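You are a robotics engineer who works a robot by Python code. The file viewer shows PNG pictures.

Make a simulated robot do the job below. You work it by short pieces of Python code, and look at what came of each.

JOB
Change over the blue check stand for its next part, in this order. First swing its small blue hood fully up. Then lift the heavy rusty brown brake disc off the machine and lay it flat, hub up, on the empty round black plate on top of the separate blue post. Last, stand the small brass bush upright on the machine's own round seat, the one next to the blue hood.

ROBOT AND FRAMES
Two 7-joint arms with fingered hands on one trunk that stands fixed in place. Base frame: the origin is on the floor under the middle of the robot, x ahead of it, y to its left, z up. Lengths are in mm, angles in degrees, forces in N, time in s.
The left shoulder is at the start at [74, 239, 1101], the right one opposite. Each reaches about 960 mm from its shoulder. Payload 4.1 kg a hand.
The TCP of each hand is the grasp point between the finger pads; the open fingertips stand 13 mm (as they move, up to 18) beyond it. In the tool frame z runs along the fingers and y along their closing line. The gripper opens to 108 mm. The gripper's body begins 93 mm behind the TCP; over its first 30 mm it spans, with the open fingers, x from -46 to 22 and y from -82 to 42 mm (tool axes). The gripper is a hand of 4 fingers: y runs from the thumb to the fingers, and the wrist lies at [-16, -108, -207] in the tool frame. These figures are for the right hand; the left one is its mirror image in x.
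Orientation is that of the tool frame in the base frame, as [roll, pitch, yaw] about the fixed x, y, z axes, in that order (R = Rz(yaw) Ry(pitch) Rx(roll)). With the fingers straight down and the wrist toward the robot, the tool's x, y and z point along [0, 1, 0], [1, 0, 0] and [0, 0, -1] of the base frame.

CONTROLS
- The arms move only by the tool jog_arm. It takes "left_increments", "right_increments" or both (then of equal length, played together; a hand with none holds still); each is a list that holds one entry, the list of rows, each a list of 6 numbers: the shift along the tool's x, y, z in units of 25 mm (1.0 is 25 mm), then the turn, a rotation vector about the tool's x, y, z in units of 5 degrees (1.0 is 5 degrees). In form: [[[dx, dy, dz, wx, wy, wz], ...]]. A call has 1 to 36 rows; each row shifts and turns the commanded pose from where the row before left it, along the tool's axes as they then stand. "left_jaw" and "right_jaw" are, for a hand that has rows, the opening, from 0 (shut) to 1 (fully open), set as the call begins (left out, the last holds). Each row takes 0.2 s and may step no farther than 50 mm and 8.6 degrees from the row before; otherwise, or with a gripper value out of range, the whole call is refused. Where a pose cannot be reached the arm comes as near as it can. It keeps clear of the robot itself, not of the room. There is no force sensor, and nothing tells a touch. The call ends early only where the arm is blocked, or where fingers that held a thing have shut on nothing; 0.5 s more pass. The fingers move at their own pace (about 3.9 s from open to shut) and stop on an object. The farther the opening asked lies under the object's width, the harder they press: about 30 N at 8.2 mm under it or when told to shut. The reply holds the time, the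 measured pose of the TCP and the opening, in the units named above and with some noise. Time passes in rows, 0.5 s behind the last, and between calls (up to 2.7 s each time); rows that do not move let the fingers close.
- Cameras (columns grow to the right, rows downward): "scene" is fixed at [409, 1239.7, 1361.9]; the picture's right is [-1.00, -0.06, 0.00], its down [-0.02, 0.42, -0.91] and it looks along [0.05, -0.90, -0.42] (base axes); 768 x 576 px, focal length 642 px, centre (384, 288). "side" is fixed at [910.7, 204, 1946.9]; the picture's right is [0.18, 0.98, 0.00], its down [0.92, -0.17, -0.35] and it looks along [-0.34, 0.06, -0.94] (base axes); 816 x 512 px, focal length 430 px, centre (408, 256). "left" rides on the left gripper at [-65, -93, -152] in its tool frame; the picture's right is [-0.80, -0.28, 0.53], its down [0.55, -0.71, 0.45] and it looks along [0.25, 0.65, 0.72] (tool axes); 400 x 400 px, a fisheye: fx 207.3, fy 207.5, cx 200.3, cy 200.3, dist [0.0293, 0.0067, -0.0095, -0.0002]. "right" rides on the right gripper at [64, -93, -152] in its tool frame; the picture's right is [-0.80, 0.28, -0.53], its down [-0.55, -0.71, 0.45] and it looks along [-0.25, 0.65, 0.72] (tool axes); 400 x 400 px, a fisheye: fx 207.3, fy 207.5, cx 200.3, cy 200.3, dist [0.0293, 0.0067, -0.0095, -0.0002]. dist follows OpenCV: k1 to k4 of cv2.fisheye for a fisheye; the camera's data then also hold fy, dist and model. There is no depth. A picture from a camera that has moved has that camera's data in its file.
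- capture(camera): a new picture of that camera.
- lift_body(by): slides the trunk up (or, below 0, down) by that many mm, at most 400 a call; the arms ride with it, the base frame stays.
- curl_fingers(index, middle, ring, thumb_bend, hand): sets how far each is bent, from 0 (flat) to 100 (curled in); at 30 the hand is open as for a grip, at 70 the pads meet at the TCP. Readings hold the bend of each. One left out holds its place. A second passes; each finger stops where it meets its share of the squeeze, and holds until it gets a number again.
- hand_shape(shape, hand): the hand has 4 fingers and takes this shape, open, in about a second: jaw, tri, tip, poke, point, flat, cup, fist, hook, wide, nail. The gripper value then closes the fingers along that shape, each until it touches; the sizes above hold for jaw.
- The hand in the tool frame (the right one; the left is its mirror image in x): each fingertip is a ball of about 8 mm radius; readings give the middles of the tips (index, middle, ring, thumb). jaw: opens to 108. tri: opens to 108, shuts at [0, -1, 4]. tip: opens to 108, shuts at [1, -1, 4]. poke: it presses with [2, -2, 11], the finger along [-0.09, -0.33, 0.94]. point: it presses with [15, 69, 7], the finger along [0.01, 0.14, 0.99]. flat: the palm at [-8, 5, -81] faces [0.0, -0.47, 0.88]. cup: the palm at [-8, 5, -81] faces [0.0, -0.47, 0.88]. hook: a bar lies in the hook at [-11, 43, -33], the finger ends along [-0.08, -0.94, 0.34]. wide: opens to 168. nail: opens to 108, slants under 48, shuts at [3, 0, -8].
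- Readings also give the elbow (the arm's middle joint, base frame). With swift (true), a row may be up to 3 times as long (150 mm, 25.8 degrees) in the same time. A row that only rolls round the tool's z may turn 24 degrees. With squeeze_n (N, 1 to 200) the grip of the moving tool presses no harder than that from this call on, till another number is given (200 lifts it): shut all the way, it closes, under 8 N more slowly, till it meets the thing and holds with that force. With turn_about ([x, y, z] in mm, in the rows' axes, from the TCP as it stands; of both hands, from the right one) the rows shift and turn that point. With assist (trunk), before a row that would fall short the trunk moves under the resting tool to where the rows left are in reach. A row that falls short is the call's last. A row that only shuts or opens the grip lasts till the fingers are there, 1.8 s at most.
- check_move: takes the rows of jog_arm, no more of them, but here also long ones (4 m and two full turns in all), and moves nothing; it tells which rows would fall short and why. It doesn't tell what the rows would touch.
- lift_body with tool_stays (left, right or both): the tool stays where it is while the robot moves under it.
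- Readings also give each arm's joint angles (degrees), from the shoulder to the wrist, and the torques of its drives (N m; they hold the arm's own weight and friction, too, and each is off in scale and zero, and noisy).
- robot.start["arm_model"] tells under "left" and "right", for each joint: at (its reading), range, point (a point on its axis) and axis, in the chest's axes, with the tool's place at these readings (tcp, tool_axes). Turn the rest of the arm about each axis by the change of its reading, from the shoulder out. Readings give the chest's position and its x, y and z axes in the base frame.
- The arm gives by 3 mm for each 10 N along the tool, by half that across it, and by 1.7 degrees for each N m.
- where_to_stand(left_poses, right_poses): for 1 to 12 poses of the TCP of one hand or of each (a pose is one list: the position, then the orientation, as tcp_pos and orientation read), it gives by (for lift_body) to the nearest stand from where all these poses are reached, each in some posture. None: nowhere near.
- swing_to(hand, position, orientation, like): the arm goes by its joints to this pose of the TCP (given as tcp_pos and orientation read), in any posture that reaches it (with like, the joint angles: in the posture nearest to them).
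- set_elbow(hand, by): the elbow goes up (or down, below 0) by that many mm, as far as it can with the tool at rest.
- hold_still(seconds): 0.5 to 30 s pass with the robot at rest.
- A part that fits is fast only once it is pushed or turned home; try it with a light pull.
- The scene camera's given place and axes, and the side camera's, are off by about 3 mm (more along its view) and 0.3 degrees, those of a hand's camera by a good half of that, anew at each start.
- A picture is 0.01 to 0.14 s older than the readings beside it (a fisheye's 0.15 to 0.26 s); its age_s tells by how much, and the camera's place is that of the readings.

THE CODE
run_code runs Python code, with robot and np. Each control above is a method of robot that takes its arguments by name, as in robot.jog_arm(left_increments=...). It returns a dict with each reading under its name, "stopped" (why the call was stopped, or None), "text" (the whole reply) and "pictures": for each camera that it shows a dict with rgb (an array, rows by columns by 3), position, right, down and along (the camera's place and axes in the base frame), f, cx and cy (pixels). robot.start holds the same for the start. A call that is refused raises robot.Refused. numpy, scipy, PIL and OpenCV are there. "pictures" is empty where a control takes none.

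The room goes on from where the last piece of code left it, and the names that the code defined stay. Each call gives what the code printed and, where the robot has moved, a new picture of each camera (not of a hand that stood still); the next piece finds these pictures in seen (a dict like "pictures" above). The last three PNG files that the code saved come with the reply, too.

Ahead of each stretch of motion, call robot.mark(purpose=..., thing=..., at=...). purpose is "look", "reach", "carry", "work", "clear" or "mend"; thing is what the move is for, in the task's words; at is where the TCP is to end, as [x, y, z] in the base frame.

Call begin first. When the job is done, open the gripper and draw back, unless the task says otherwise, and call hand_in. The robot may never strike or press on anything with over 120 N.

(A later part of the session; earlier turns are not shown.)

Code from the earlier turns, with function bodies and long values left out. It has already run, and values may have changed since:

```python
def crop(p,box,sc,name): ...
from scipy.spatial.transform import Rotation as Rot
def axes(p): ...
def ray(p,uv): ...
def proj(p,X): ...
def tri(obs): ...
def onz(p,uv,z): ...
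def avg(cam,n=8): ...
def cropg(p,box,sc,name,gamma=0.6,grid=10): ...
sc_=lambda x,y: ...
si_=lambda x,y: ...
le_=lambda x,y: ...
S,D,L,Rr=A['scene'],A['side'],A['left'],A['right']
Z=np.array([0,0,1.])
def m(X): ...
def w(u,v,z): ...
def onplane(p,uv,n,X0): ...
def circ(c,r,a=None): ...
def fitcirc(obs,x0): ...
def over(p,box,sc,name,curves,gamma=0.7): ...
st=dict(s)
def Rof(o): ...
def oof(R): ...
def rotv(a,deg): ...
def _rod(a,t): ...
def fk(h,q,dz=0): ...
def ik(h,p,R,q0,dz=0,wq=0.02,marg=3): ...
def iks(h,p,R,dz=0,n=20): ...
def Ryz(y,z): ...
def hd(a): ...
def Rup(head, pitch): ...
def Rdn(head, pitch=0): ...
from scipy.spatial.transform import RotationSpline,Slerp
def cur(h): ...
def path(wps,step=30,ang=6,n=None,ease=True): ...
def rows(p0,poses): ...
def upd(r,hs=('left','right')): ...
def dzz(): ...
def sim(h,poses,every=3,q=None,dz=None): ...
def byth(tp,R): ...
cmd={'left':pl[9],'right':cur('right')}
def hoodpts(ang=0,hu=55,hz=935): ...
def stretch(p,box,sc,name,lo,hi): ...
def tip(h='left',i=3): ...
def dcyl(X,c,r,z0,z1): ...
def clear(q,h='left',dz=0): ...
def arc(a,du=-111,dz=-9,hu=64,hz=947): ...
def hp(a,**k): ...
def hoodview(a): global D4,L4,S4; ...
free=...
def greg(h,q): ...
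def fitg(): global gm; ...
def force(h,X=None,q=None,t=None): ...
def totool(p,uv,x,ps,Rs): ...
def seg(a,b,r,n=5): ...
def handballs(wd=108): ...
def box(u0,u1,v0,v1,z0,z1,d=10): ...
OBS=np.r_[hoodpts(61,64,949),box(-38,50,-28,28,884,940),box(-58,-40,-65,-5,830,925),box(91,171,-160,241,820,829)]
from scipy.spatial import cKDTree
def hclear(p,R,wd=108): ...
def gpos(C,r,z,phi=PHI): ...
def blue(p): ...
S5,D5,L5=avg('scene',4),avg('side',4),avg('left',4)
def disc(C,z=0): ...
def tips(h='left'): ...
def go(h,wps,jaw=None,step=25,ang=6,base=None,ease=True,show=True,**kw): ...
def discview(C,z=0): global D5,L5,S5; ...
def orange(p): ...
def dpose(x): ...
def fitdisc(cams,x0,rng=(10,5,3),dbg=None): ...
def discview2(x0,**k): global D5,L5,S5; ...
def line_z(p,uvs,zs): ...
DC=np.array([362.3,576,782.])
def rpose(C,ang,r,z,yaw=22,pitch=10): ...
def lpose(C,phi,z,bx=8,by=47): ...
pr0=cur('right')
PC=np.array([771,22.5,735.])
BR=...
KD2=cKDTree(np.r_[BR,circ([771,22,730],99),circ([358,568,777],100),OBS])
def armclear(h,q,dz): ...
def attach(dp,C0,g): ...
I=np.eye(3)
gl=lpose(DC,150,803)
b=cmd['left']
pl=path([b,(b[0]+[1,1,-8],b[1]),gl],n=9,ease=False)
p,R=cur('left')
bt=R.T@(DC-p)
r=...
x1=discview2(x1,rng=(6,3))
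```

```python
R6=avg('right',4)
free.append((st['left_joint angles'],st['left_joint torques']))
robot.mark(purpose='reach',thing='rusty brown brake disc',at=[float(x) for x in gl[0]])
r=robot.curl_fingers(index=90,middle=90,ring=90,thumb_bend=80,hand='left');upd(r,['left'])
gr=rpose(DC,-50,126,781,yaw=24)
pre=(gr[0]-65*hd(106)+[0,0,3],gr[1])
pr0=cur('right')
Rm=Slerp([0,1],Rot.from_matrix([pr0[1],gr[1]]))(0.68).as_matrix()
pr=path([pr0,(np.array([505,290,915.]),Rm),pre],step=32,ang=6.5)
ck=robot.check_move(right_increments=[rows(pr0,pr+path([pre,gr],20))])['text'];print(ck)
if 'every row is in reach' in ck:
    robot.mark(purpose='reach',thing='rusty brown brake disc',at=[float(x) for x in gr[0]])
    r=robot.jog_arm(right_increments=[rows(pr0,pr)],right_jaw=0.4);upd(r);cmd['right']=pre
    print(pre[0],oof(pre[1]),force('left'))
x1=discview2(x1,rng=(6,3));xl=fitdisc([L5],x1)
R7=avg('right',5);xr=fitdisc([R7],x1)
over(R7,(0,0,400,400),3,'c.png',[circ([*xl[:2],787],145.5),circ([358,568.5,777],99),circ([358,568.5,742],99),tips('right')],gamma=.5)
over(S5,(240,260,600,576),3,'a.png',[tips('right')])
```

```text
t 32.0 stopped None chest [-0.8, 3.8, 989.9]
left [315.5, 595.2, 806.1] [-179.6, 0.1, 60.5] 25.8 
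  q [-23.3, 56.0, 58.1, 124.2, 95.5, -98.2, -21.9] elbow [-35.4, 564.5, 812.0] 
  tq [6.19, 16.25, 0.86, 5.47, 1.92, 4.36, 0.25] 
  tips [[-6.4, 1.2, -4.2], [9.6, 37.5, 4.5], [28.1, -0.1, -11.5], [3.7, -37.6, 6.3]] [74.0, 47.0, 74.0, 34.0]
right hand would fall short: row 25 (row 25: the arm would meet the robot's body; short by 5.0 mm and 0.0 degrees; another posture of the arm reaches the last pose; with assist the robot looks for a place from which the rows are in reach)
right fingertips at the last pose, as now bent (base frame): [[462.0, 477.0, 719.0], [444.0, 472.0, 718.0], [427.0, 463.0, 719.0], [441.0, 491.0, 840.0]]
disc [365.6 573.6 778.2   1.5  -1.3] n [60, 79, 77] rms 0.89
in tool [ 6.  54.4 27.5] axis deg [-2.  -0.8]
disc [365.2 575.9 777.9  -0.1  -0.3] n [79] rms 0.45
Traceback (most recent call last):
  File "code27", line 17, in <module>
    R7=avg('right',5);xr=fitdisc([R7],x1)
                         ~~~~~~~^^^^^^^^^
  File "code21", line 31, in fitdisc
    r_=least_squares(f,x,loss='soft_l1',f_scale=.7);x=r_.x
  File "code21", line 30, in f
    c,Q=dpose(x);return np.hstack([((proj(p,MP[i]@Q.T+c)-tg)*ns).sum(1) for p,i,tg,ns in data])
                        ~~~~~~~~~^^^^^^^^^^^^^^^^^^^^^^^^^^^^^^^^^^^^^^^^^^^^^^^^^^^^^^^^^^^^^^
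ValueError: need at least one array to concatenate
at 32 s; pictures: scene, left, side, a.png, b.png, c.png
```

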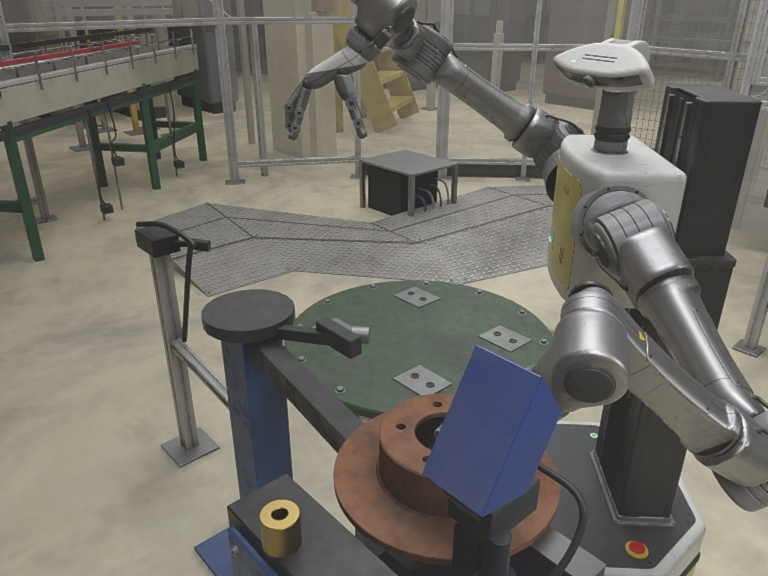

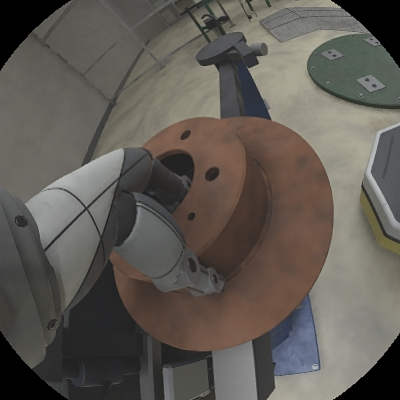

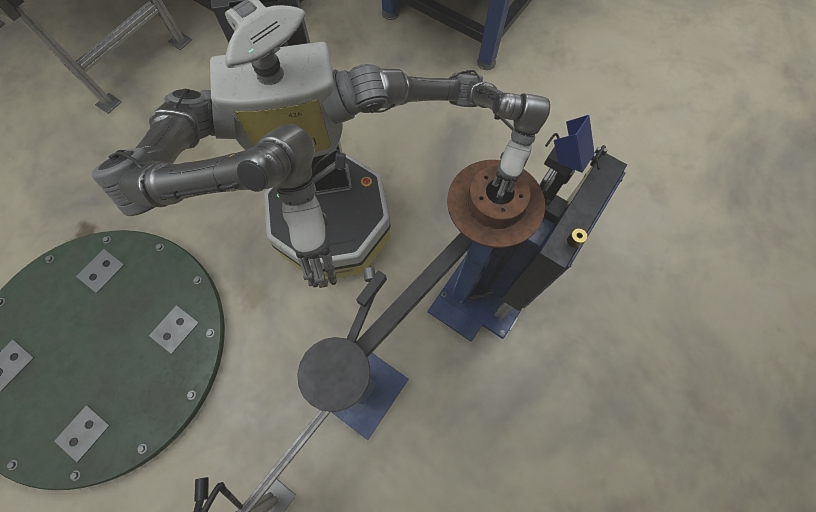

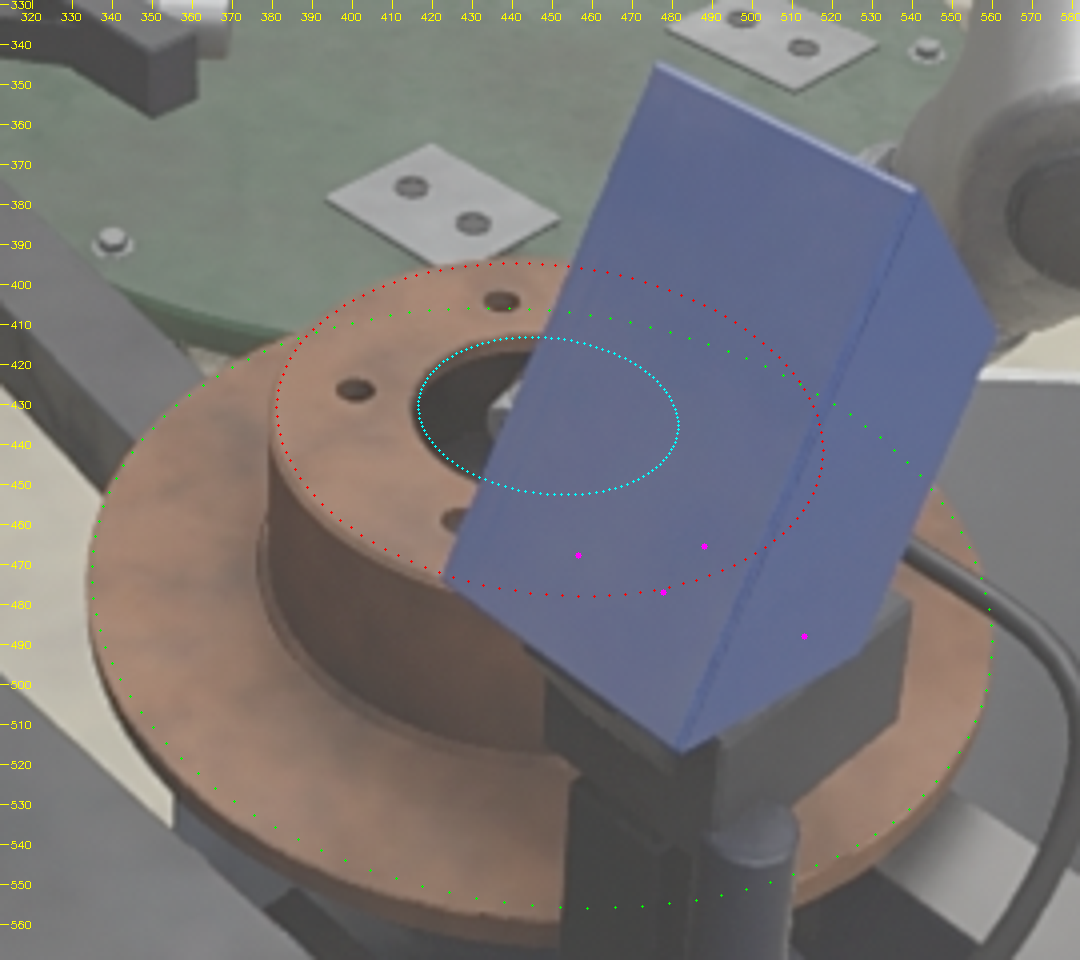

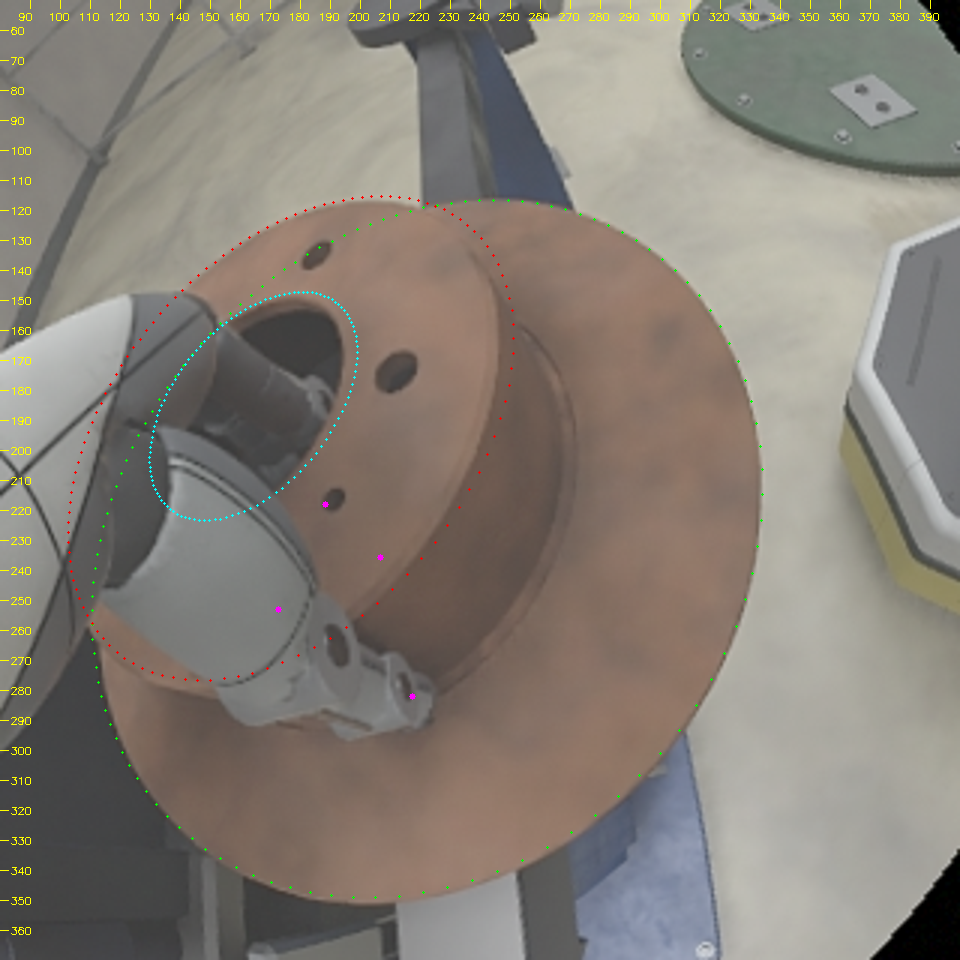

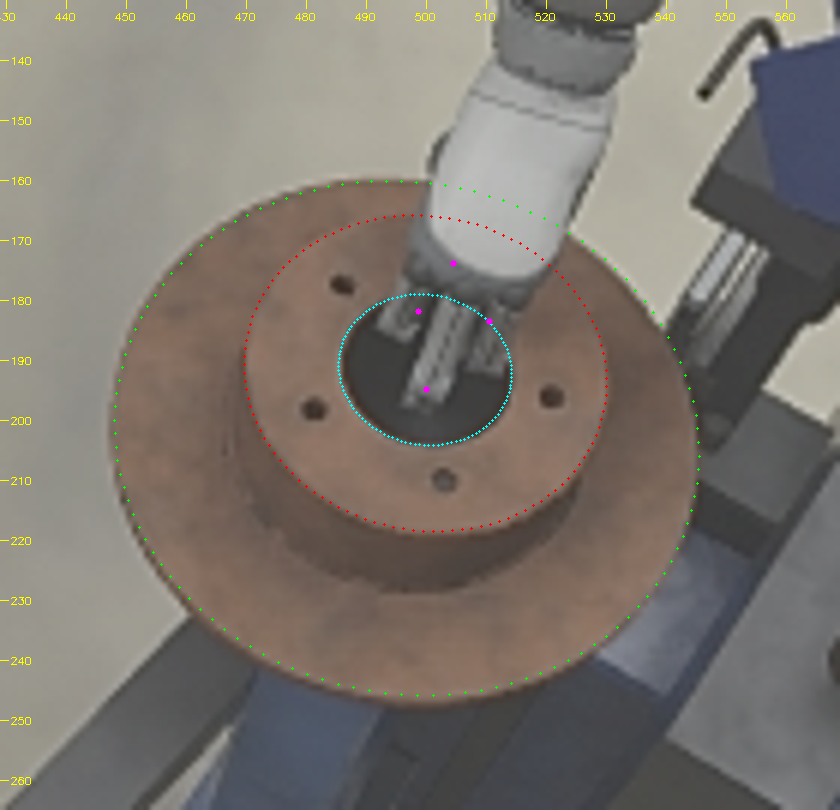

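```python
DC=np.array([365.6,573.8,782.])
def rplan(ang,yaw,pitch,ext=0):
    gr=rpose(DC,ang,126,781,yaw=yaw,pitch=pitch);d=hd(ang+180-yaw)
    pre=(gr[0]-65*d+[0,0,3],gr[1])
    Rm=Slerp([0,1],Rot.from_matrix([pr0[1],gr[1]]))(0.68).as_matrix()
    pr=path([pr0,(np.array([495,285,915.]),Rm),pre],step=32,ang=6.5)
    return gr,pre,pr,pr+path([pre,gr],20)+[(gr[0]+d*k,gr[1]) for k in range(5,ext+1,5)]
for a in [(-50,24,10),(-50,30,10),(-54,24,10),(-54,28,10),(-57,22,10),(-52,26,3)]:
    gr,pre,pr,al=rplan(*a,ext=25)
    print(a,len(al)-5,robot.check_move(right_increments=[rows(pr0,al)])['text'][:110])
```

```text
(-50, 24, 10) 25 right hand would fall short: row 25, 26, 27, 28, 29, 30 (row 25: the arm would meet the robot's body; short by
(-50, 30, 10) 26 right hand would fall short: row 27, 28, 29, 30, 31 (row 27: the arm would meet the robot's body; short by 3.0
(-54, 24, 10) 25 right hand would fall short: row 27, 28, 29, 30 (row 27: the arm would meet the robot's body; short by 3.0 mm 
(-54, 28, 10) 26 right hand would fall short: row 29, 30, 31 (row 29: the arm would meet the robot's body; short by 5.0 mm and 
(-57, 22, 10) 25 right hand would fall short: row 29, 30 (row 29: the arm would meet the robot's body; short by 5.0 mm and 0.0 
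(-52, 26, 3) 26 right hand would fall short: row 31 (row 31: the arm would meet the robot's body; short by 5.0 mm and 0.0 degr
at 32 s; pictures: scene, side
```

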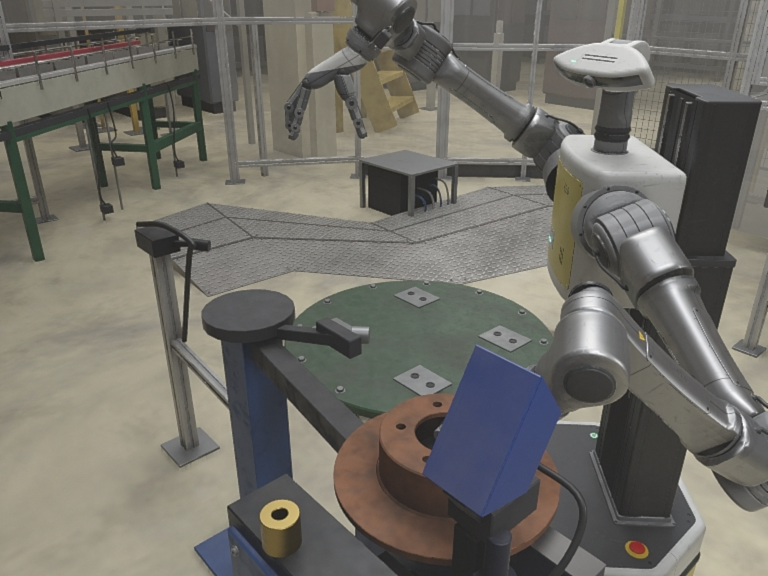

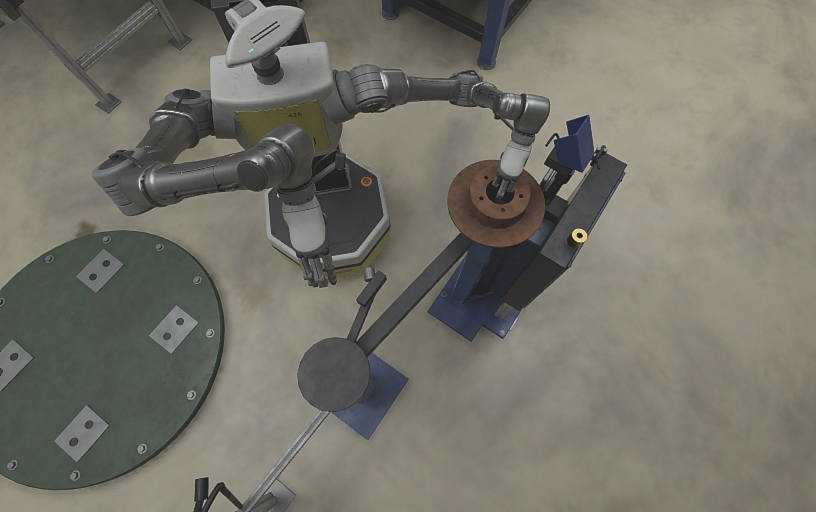

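```python
gr,pre,pr,al=rplan(-52,24,2,ext=10)
ck=robot.check_move(right_increments=[rows(pr0,al)])['text'];print(ck)
if 'every row is in reach' in ck:
    robot.mark(purpose='reach',thing='rusty brown brake disc',at=[float(x) for x in gr[0]])
    r=robot.jog_arm(right_increments=[rows(pr0,pr)],right_jaw=0.38);upd(r);cmd['right']=pre
    print(pre[0],oof(pre[1]),force('left'))
x1=discview2(x1,rng=(6,3));xl=fitdisc([L5],x1)
R7=avg('right',5);xr=fitdisc([R7],x1)
over(R7,(0,0,400,400),3,'c.png',[circ([*xl[:2],787],145.5),circ([358,568.5,777],99),circ([358,568.5,742],99),tips('right')],gamma=.5)
over(S5,(240,260,600,576),3,'a.png',[tips('right')])
over(L5,(120,20,400,300),4,'b.png',[tips('right'),tips()])
```

```text
every row is in reach
right fingertips at the last pose, as now bent (base frame): [[457.0, 490.0, 719.0], [439.0, 485.0, 718.0], [422.0, 477.0, 718.0], [441.0, 488.0, 841.0]]
t 37.1 stopped None chest [1.9, 3.5, 990.4]
left [316.1, 593.1, 803.8] [-179.5, 0.1, 59.8] 20.8 
  q [-23.3, 56.1, 57.7, 124.4, 95.5, -98.1, -22.2] elbow [-33.9, 565.2, 815.4] 
  tq [3.91, 15.97, 4.02, 2.0, 0.14, 2.88, 0.28] 
  tips [[-5.6, -9.3, -12.4], [9.9, 36.1, 3.0], [26.6, -8.3, -17.7], [3.9, -38.5, 5.3]] [78.0, 50.0, 78.0, 32.0]
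right [467.6, 412.6, 783.7] [-92.0, -0.1, 14.1] 42.3 
  q [71.8, -2.7, -63.0, 61.6, -85.7, 50.4, -42.5] elbow [427.2, -113.9, 866.1] 
  tq [20.88, 3.21, 6.49, 3.78, 0.88, -0.74, -0.11] 
  tips [[8.2, 28.3, 4.1], [-9.9, 28.4, 3.9], [-26.5, 28.9, -0.3], [-2.4, -29.9, 3.0]] [55.0, 55.0, 55.0, 54.0]
[467.6 413.6 784. ] [-92.   0.  14.] (array([12.3, -2.4, -6.5]), [3.19, -0.99, -2.89, -0.39, 0.4, 2.08, 0.2])
disc [367.8 572.7 777.7   1.7  -1.9] n [66, 79, 77] rms 1.0
in tool [ 8.4 55.2 25.6] axis deg [-2.5 -1.3]
disc [368.5 575.  777.1  -0.   -0.3] n [80] rms 0.48
disc [366.6 571.7 775.    0.7   0.4] n [101] rms 0.48
at 37 s; pictures: scene, right, left, side, c.png, a.png, b.png
```

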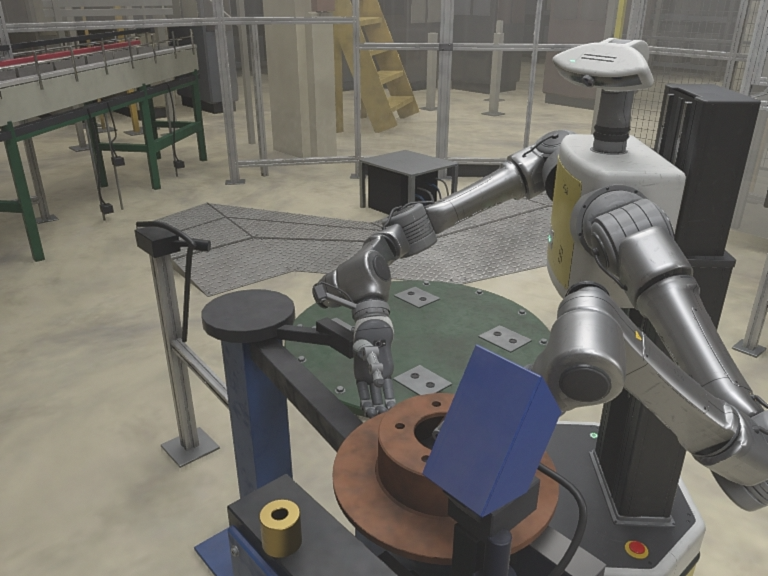

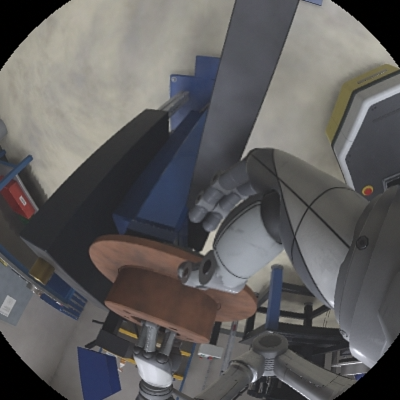

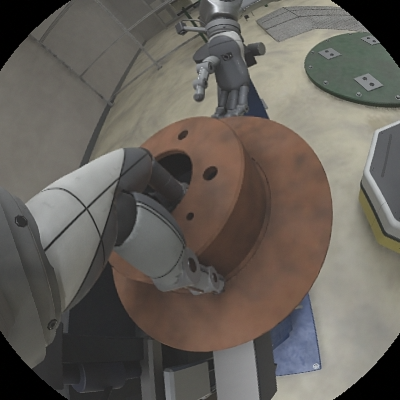

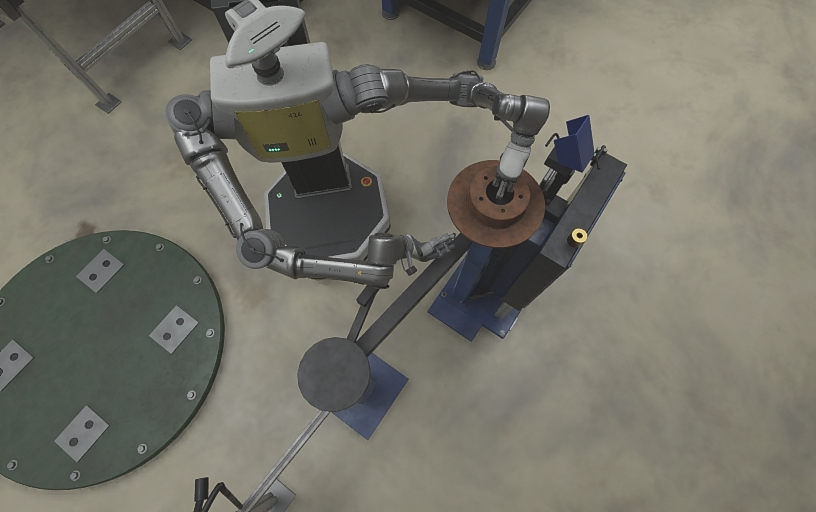

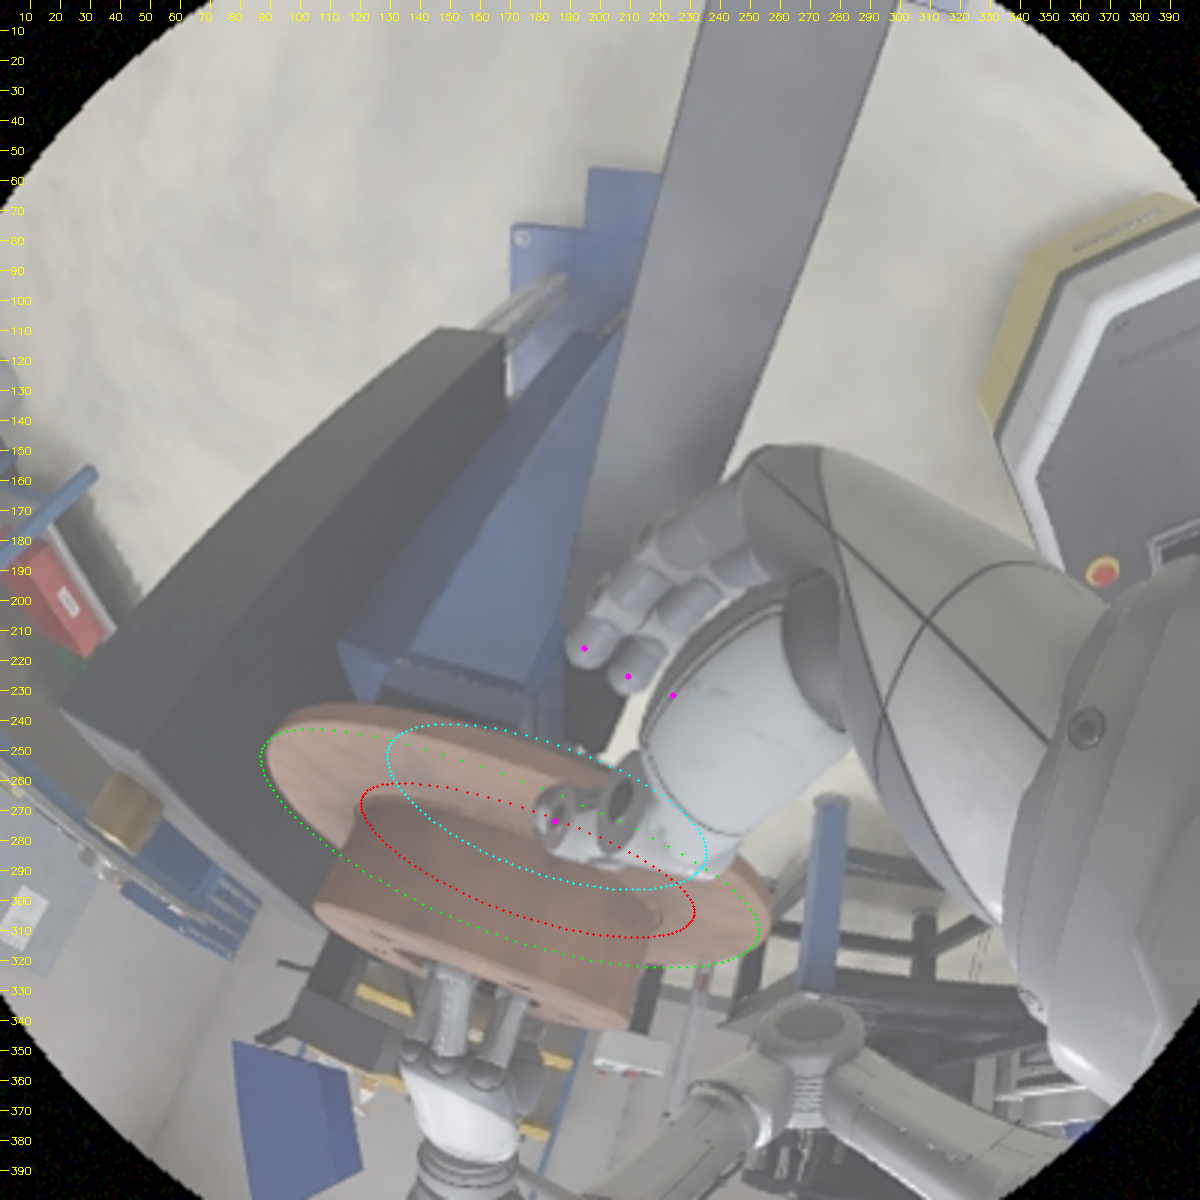

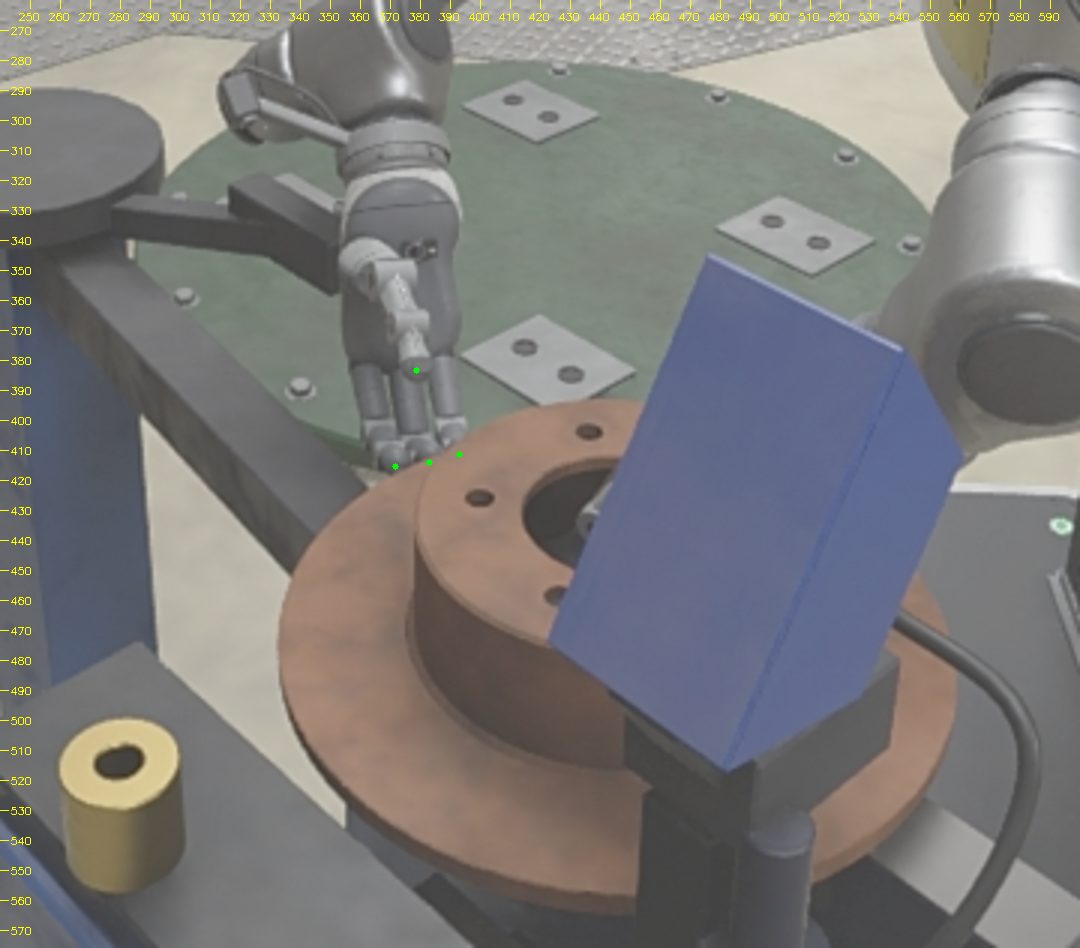

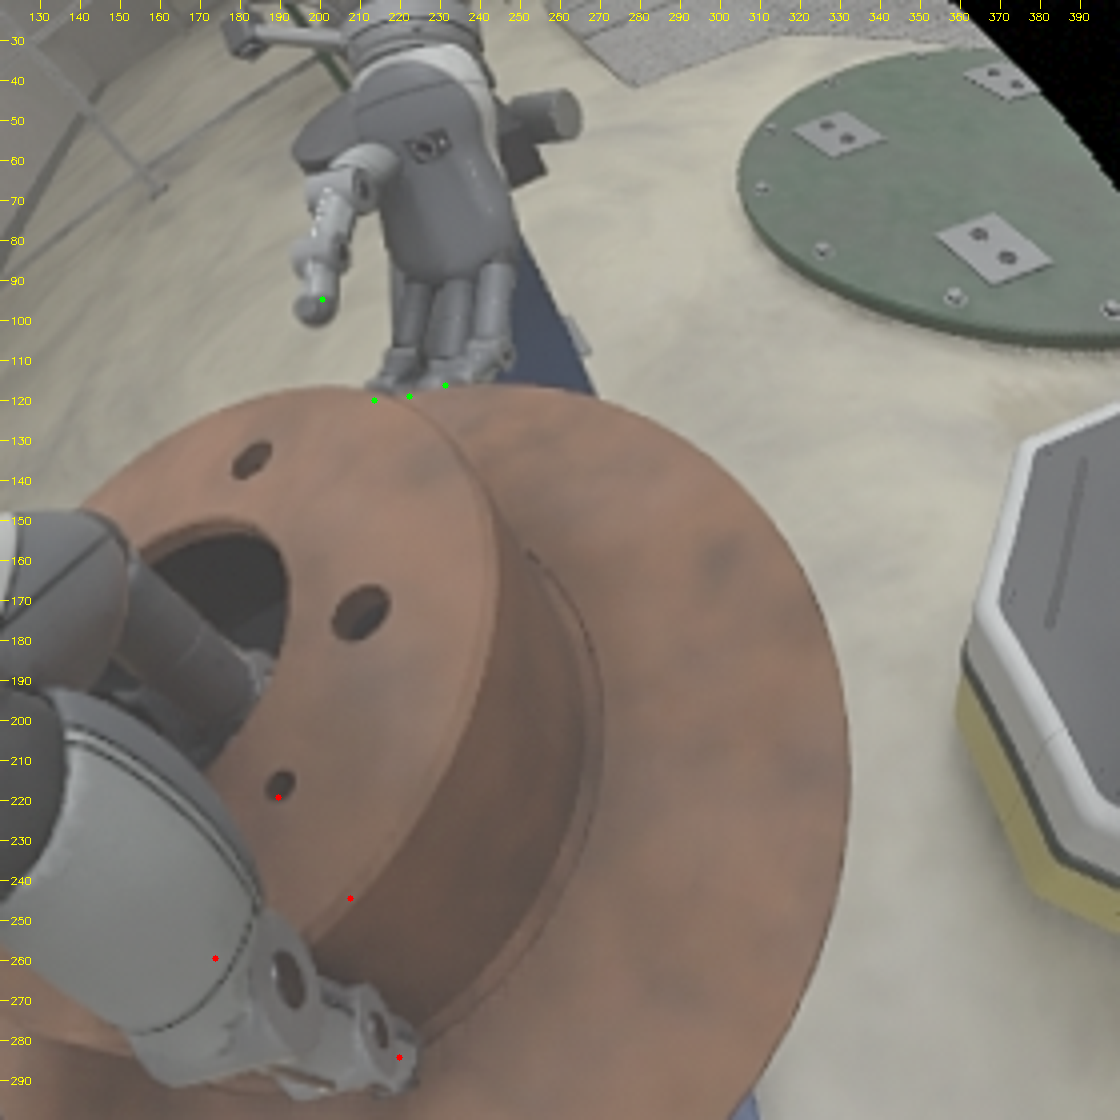

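```python
DC=np.array([367.3,572.4,782.])
gr=rpose(DC,-52,122,780.5,yaw=24,pitch=2)
pr0=cur('right');pl=path([pr0,gr],17)
ck=robot.check_move(right_increments=[rows(pr0,pl)])['text'];print(ck)
print([round(np.linalg.norm((gr[0]+gr[1]@t-DC)[:2])) for t in np.array(st['right_fingertips'])])
if 'every row is in reach' in ck:
    robot.mark(purpose='reach',thing='rusty brown brake disc',at=[float(x) for x in gr[0]])
    r=robot.jog_arm(right_increments=[rows(pr0,pl)]);upd(r,['right']);cmd['right']=gr;print(gr[0],force('right'))
    if not r['stopped'] and np.linalg.norm(gr[0]-r['right_tcp_pos'])<4:
        r=robot.jog_arm(right_increments=[[[0]*6]],right_jaw=0.0);upd(r,['right'])
        r=robot.curl_fingers(middle=90,hand='left');upd(r)
print(force('left'),force('right'))
x1=discview2(x1,rng=(6,3));xl=fitdisc([L5],x1)
R7=avg('right',3);xr=fitdisc([R7],x1)
over(R7,(50,130,320,400),4,'c.png',[tips('right')],gamma=.6)
```

```text
every row is in reach
right fingertips at the last pose, as now bent (base frame): [[458.0, 484.0, 751.0], [440.0, 479.0, 751.0], [425.0, 471.0, 751.0], [448.0, 482.0, 808.0]]
[127, 119, 117, 121]
t 38.8 stopped None chest [2.0, 3.3, 990.2]
right [452.7, 475.3, 779.8] [-92.3, -0.1, 14.3] 42.4 
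  q [81.3, -10.3, -74.3, 48.9, -68.8, 42.1, -48.4] elbow [415.4, -52.3, 906.8] 
  tq [21.13, 2.26, 6.37, 2.51, 1.25, -1.35, -0.13] 
  tips [[8.2, 28.3, 4.1], [-9.8, 27.5, 2.8], [-26.5, 28.9, -0.3], [-2.4, -29.9, 3.0]] [55.0, 56.0, 55.0, 54.0]
[451.1 478.4 780.5] (array([ 0.3,  6. , -1.5]), [0.7, -0.85, -1.0, 0.44, 0.09, -0.61, -0.03])
t 41.7 stopped None chest [2.2, 3.3, 990.3]
right [453.6, 476.6, 779.3] [-92.4, -0.1, 13.8] 9.3 
  q [81.4, -10.3, -74.4, 48.9, -68.9, 41.8, -47.9] elbow [414.2, -48.6, 910.0] 
  tq [19.18, 1.91, 6.16, 4.57, 1.37, -0.99, -0.07] 
  tips [[4.2, 9.8, 2.6], [-9.9, 10.1, 3.6], [-26.4, 28.3, 0.2], [0.3, -10.9, 3.2]] [70.0, 69.0, 56.0, 67.0]
t 43.0 stopped None chest [2.4, 3.2, 990.3]
left [317.6, 592.0, 804.7] [179.8, -0.1, 60.0] 22.0 
  q [-23.3, 55.7, 58.0, 124.5, 95.6, -97.9, -22.3] elbow [-33.2, 562.6, 813.8] 
  tq [2.54, 16.69, 3.49, 2.88, -0.13, 2.12, 0.24] 
  tips [[-4.4, -7.6, -11.7], [9.9, 32.3, 3.8], [28.1, -7.3, -17.7], [3.9, -40.3, 5.2]] [78.0, 51.0, 78.0, 32.0]
right [453.6, 476.4, 778.8] [-92.4, 0.4, 13.8] 7.2 
  q [81.3, -10.4, -74.3, 48.8, -68.7, 42.0, -47.9] elbow [412.4, -50.6, 908.5] 
  tq [21.22, 0.69, 6.57, 3.26, 1.32, -1.03, -0.28] 
  tips [[12.8, 9.0, 2.5], [-9.6, 10.3, 3.2], [-26.4, 28.3, 0.2], [0.3, -10.9, 3.2]] [69.0, 69.0, 56.0, 67.0]
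(array([ 9.4, -1.7, -7.2]), [1.88, -0.24, -3.39, 0.46, 0.12, 1.31, 0.16]) (array([-1.6,  5.4, -1.1]), [0.8, -2.41, -0.79, 1.19, 0.16, -0.29, -0.18])
disc [367.9 572.6 777.4   1.9  -1.6] n [68, 78, 76] rms 1.07
in tool [ 8.3 53.2 27.5] axis deg [-2.3 -0.3]
disc [367.8 575.  776.5  -0.   -0.3] n [79] rms 0.47
disc [368.2 574.3 773.6   0.6   0.4] n [97] rms 0.6
at 43 s; pictures: scene, right, side, a.png, b.png, c.png
```

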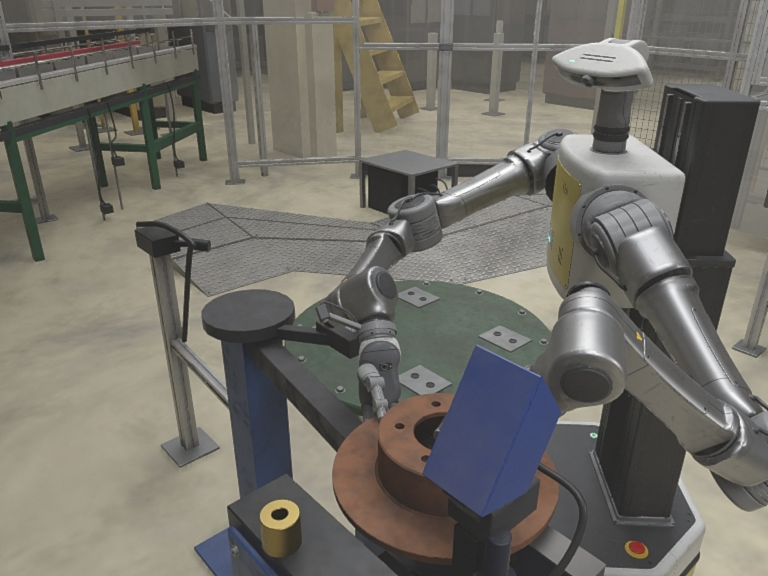

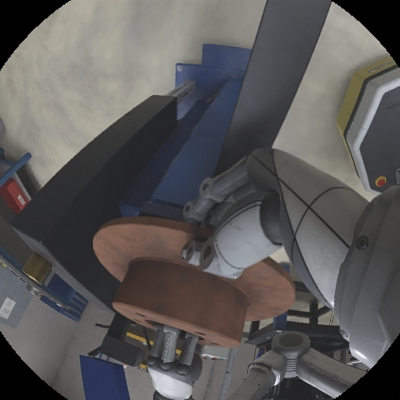

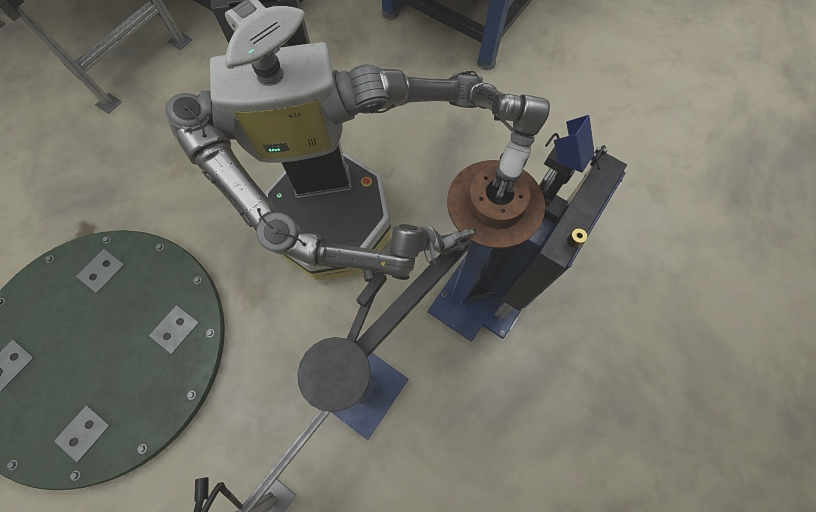

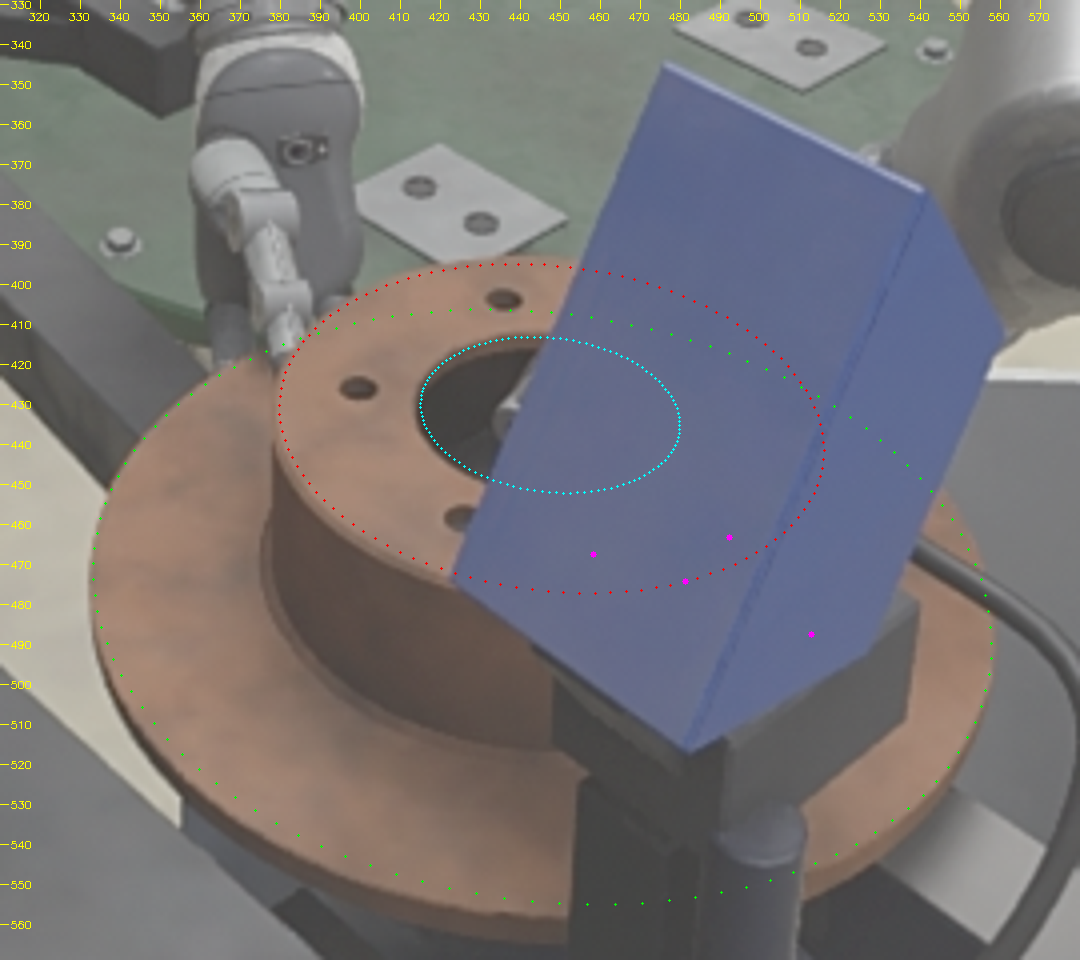

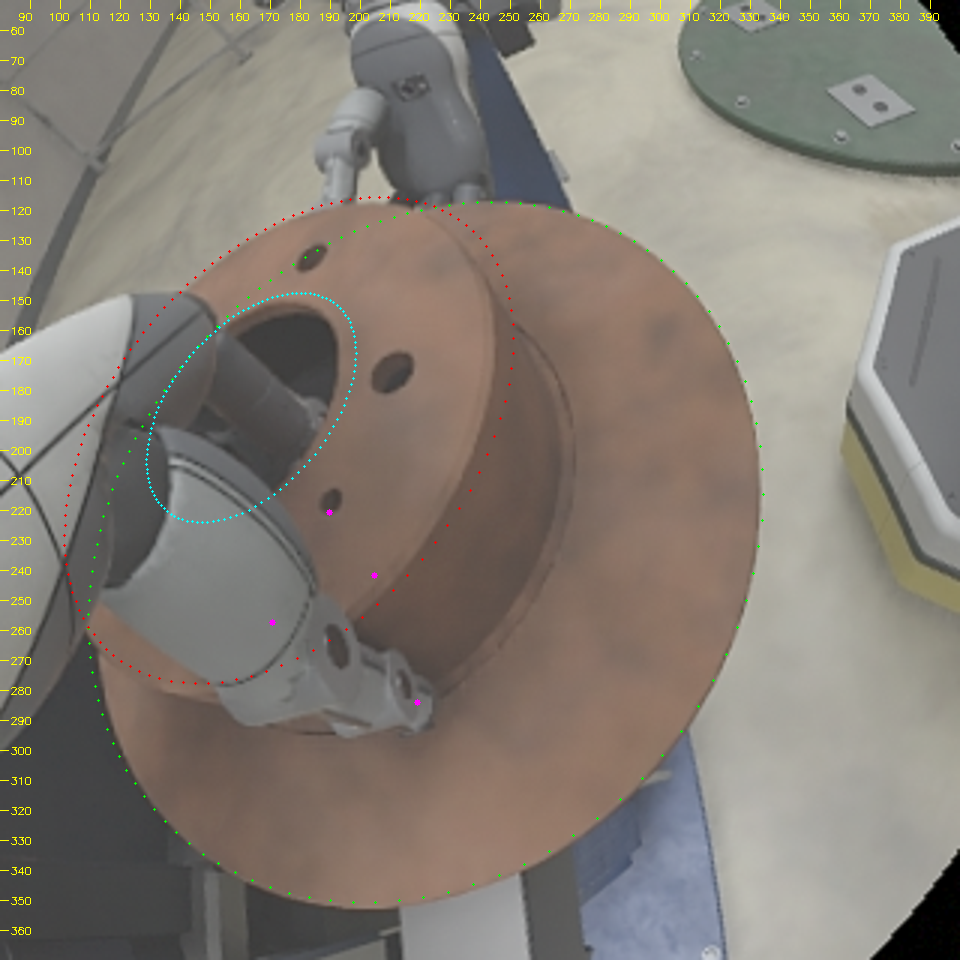

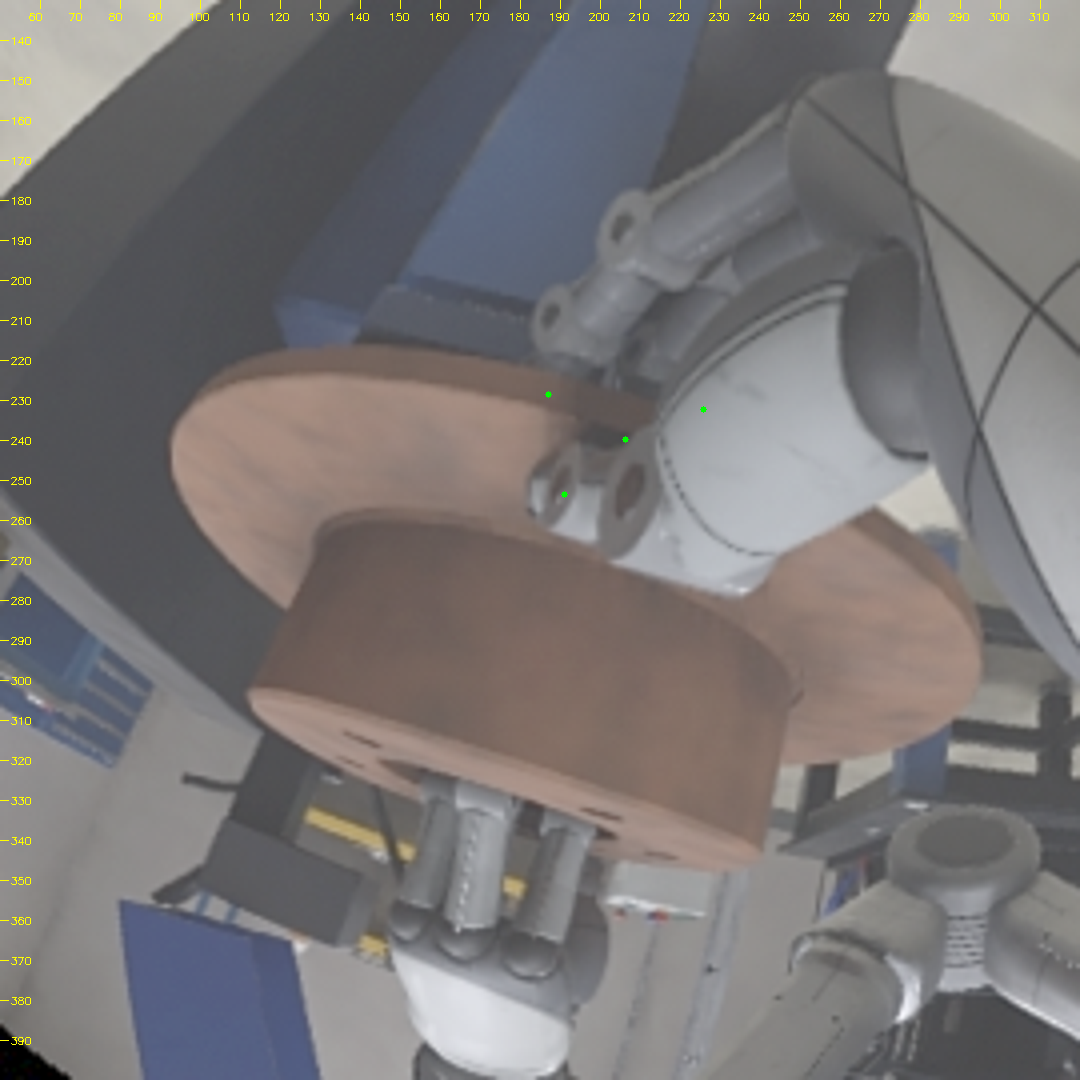

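```python
p,R=cur('right')
Cp=R.T@(R7['position']-p);Ca=R.T@axes(R7)
pp,Rp=np.array([467.6,412.6,783.7]),Rof([-92,-.1,14.1])
Rpre=dict(R7);Rpre['position']=pp+Rp@Cp
Rpre['right'],Rpre['down'],Rpre['along']=(Rp@Ca).T
print('seat',m([358,568.5,777]),'tips',[m(t) for t in tips('right')])
for uv in [(188,222),(208,228),(188,247),(202,250),(137,220),(175,230),(113,214)]:
    print(uv,[m(onz(Rpre,uv,z)) for z in (650,690,720,750)])
for uv in [(152,198),(183,205),(119,204),(139,215)]:
    print('now',uv,[m(onz(R7,uv,z)) for z in (650,690,720,750)])
X,e=tri([(Rpre,(137,218)),(R7,(152,198))]);print(m(X),e)
print(r['text'][:1500])
stretch(avg('right',10),(110,150,290,290),6,'a.png',5,110)
stretch(avg('side',8),(420,200,520,290),10,'b.png',5,160)
stretch(avg('scene',8),(320,470,470,576),7,'c.png',15,80)
```

```text
seat [-103.5  147.6  777. ] tips [array([-89.4, 285.2, 769.6]), array([-108.2,  272.9,  768.4]), array([-124.6,  267.3,  750.7]), array([-99.1, 277.4, 789.6])]
(188, 222) [array([-86.7, 180.5, 650. ]), array([-99.1, 234.9, 690. ]), array([-108.4,  275.8,  720. ]), array([-117.7,  316.6,  750. ])]
(208, 228) [array([-126.3,  177.7,  650. ]), array([-131.8,  232.6,  690. ]), array([-136. ,  273.8,  720. ]), array([-140.1,  315. ,  750. ])]
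(188, 247) [array([-87.2,  87.7, 650. ]), array([-99.5, 158.2, 690. ]), array([-108.7,  211.1,  720. ]), array([-118.,  264.,  750.])]
(202, 250) [array([-119.8,   91.1,  650. ]), array([-126.5,  161.1,  690. ]), array([-131.5,  213.5,  720. ]), array([-136.5,  266. ,  750. ])]
(137, 220) [array([ 31.3, 138.5, 650. ]), array([ -1.6, 200.2, 690. ]), array([-26.2, 246.5, 720. ]), array([-50.9, 292.8, 750. ])]
(175, 230) [array([-58.5, 141.7, 650. ]), array([-75.8, 202.9, 690. ]), array([-88.8, 248.8, 720. ]), array([-101.8,  294.7,  750. ])]
(113, 214) [array([ 97.3, 133.2, 650. ]), array([ 53. , 195.8, 690. ]), array([ 19.8, 242.8, 720. ]), array([-13.5, 289.8, 750. ])]
now (152, 198) [array([ 13.7, 176.7, 650. ]), array([-10.4, 223.1, 690. ]), array([-28.5, 258. , 720. ]), array([-46.5, 292.8, 750. ])]
now (183, 205) [array([-44.6, 177.5, 650. ]), array([-58.4, 223.8, 690. ]), array([-68.7, 258.5, 720. ]), array([-79.1, 293.3, 750. ])]
now (119, 204) [array([ 95.4, 134.1, 650. ]), array([ 56.8, 188.1, 690. ]), array([ 27.9, 228.6, 720. ]), array([ -1., 269., 750.])]
now (139, 215) [array([ 51.7, 115.3, 650. ]), array([ 20.9, 172.6, 690. ]), array([ -2.2, 215.6, 720. ]), array([-25.3, 258.6, 750. ])]
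[-37.5 273.  733.5] [array([-0.6, -0.5]), array([0.8, 0.6])]
time_s: 43.0
left_tcp_pos: [317.6, 592.0, 804.7]
left_orientation: [179.8, -0.1, 60.0]
left_gripper_width: 22.0
left_shape: fingers
left_bend: [78.0, 51.0, 78.0, 32.0]
left_fingertips: [[-4.4, -7.6, -11.7], [9.9, 32.3, 3.8], [28.1, -7.3, -17.7], [3.9, -40.3, 5.2]]
left_joint angles: [-23.3, 55.7, 58.0, 124.5, 95.6, -97.9, -22.3]
left_joint torques: [2.54, 16.69, 3.49, 2.88, -0.13, 2.12, 0.24]
left_elbow: [-33.2, 562.6, 813.8]
right_tcp_pos: [453.6, 476.4, 778.8]
right_orientation: [-92.4, 0.4, 13.8]
right_gripper_width: 7.2
right_shape: jaw
right_bend: [69.0, 69.0, 56.0, 67.0]
right_fingertips: [[12.8, 9.0, 2.5], [-9.6, 10.3, 3.2], [-26.4, 28.3, 0.2], [0.3, -10.9, 3.2]]
right_joint angles: [81.3, -10.4, -74.3, 48.8, -68.7, 42.0, -47.9]
right_joint torques: [21.22, 0.69, 6.57, 3.26, 1.32, -1.03, -0.28]
right_elbow: [412.4, -50.6, 908.5]
trunk travel left (down, up): [-497.0, 443.0]
chest position: [2.4, 3.2, 990.3]
chest axes: [[1.0, 0.0, -0.0021], [0.0, 1.0, -0.0028], [0.0021, 0.0028, 1.0]]
at 43 s; pictures: a.png, b.png, c.png
```

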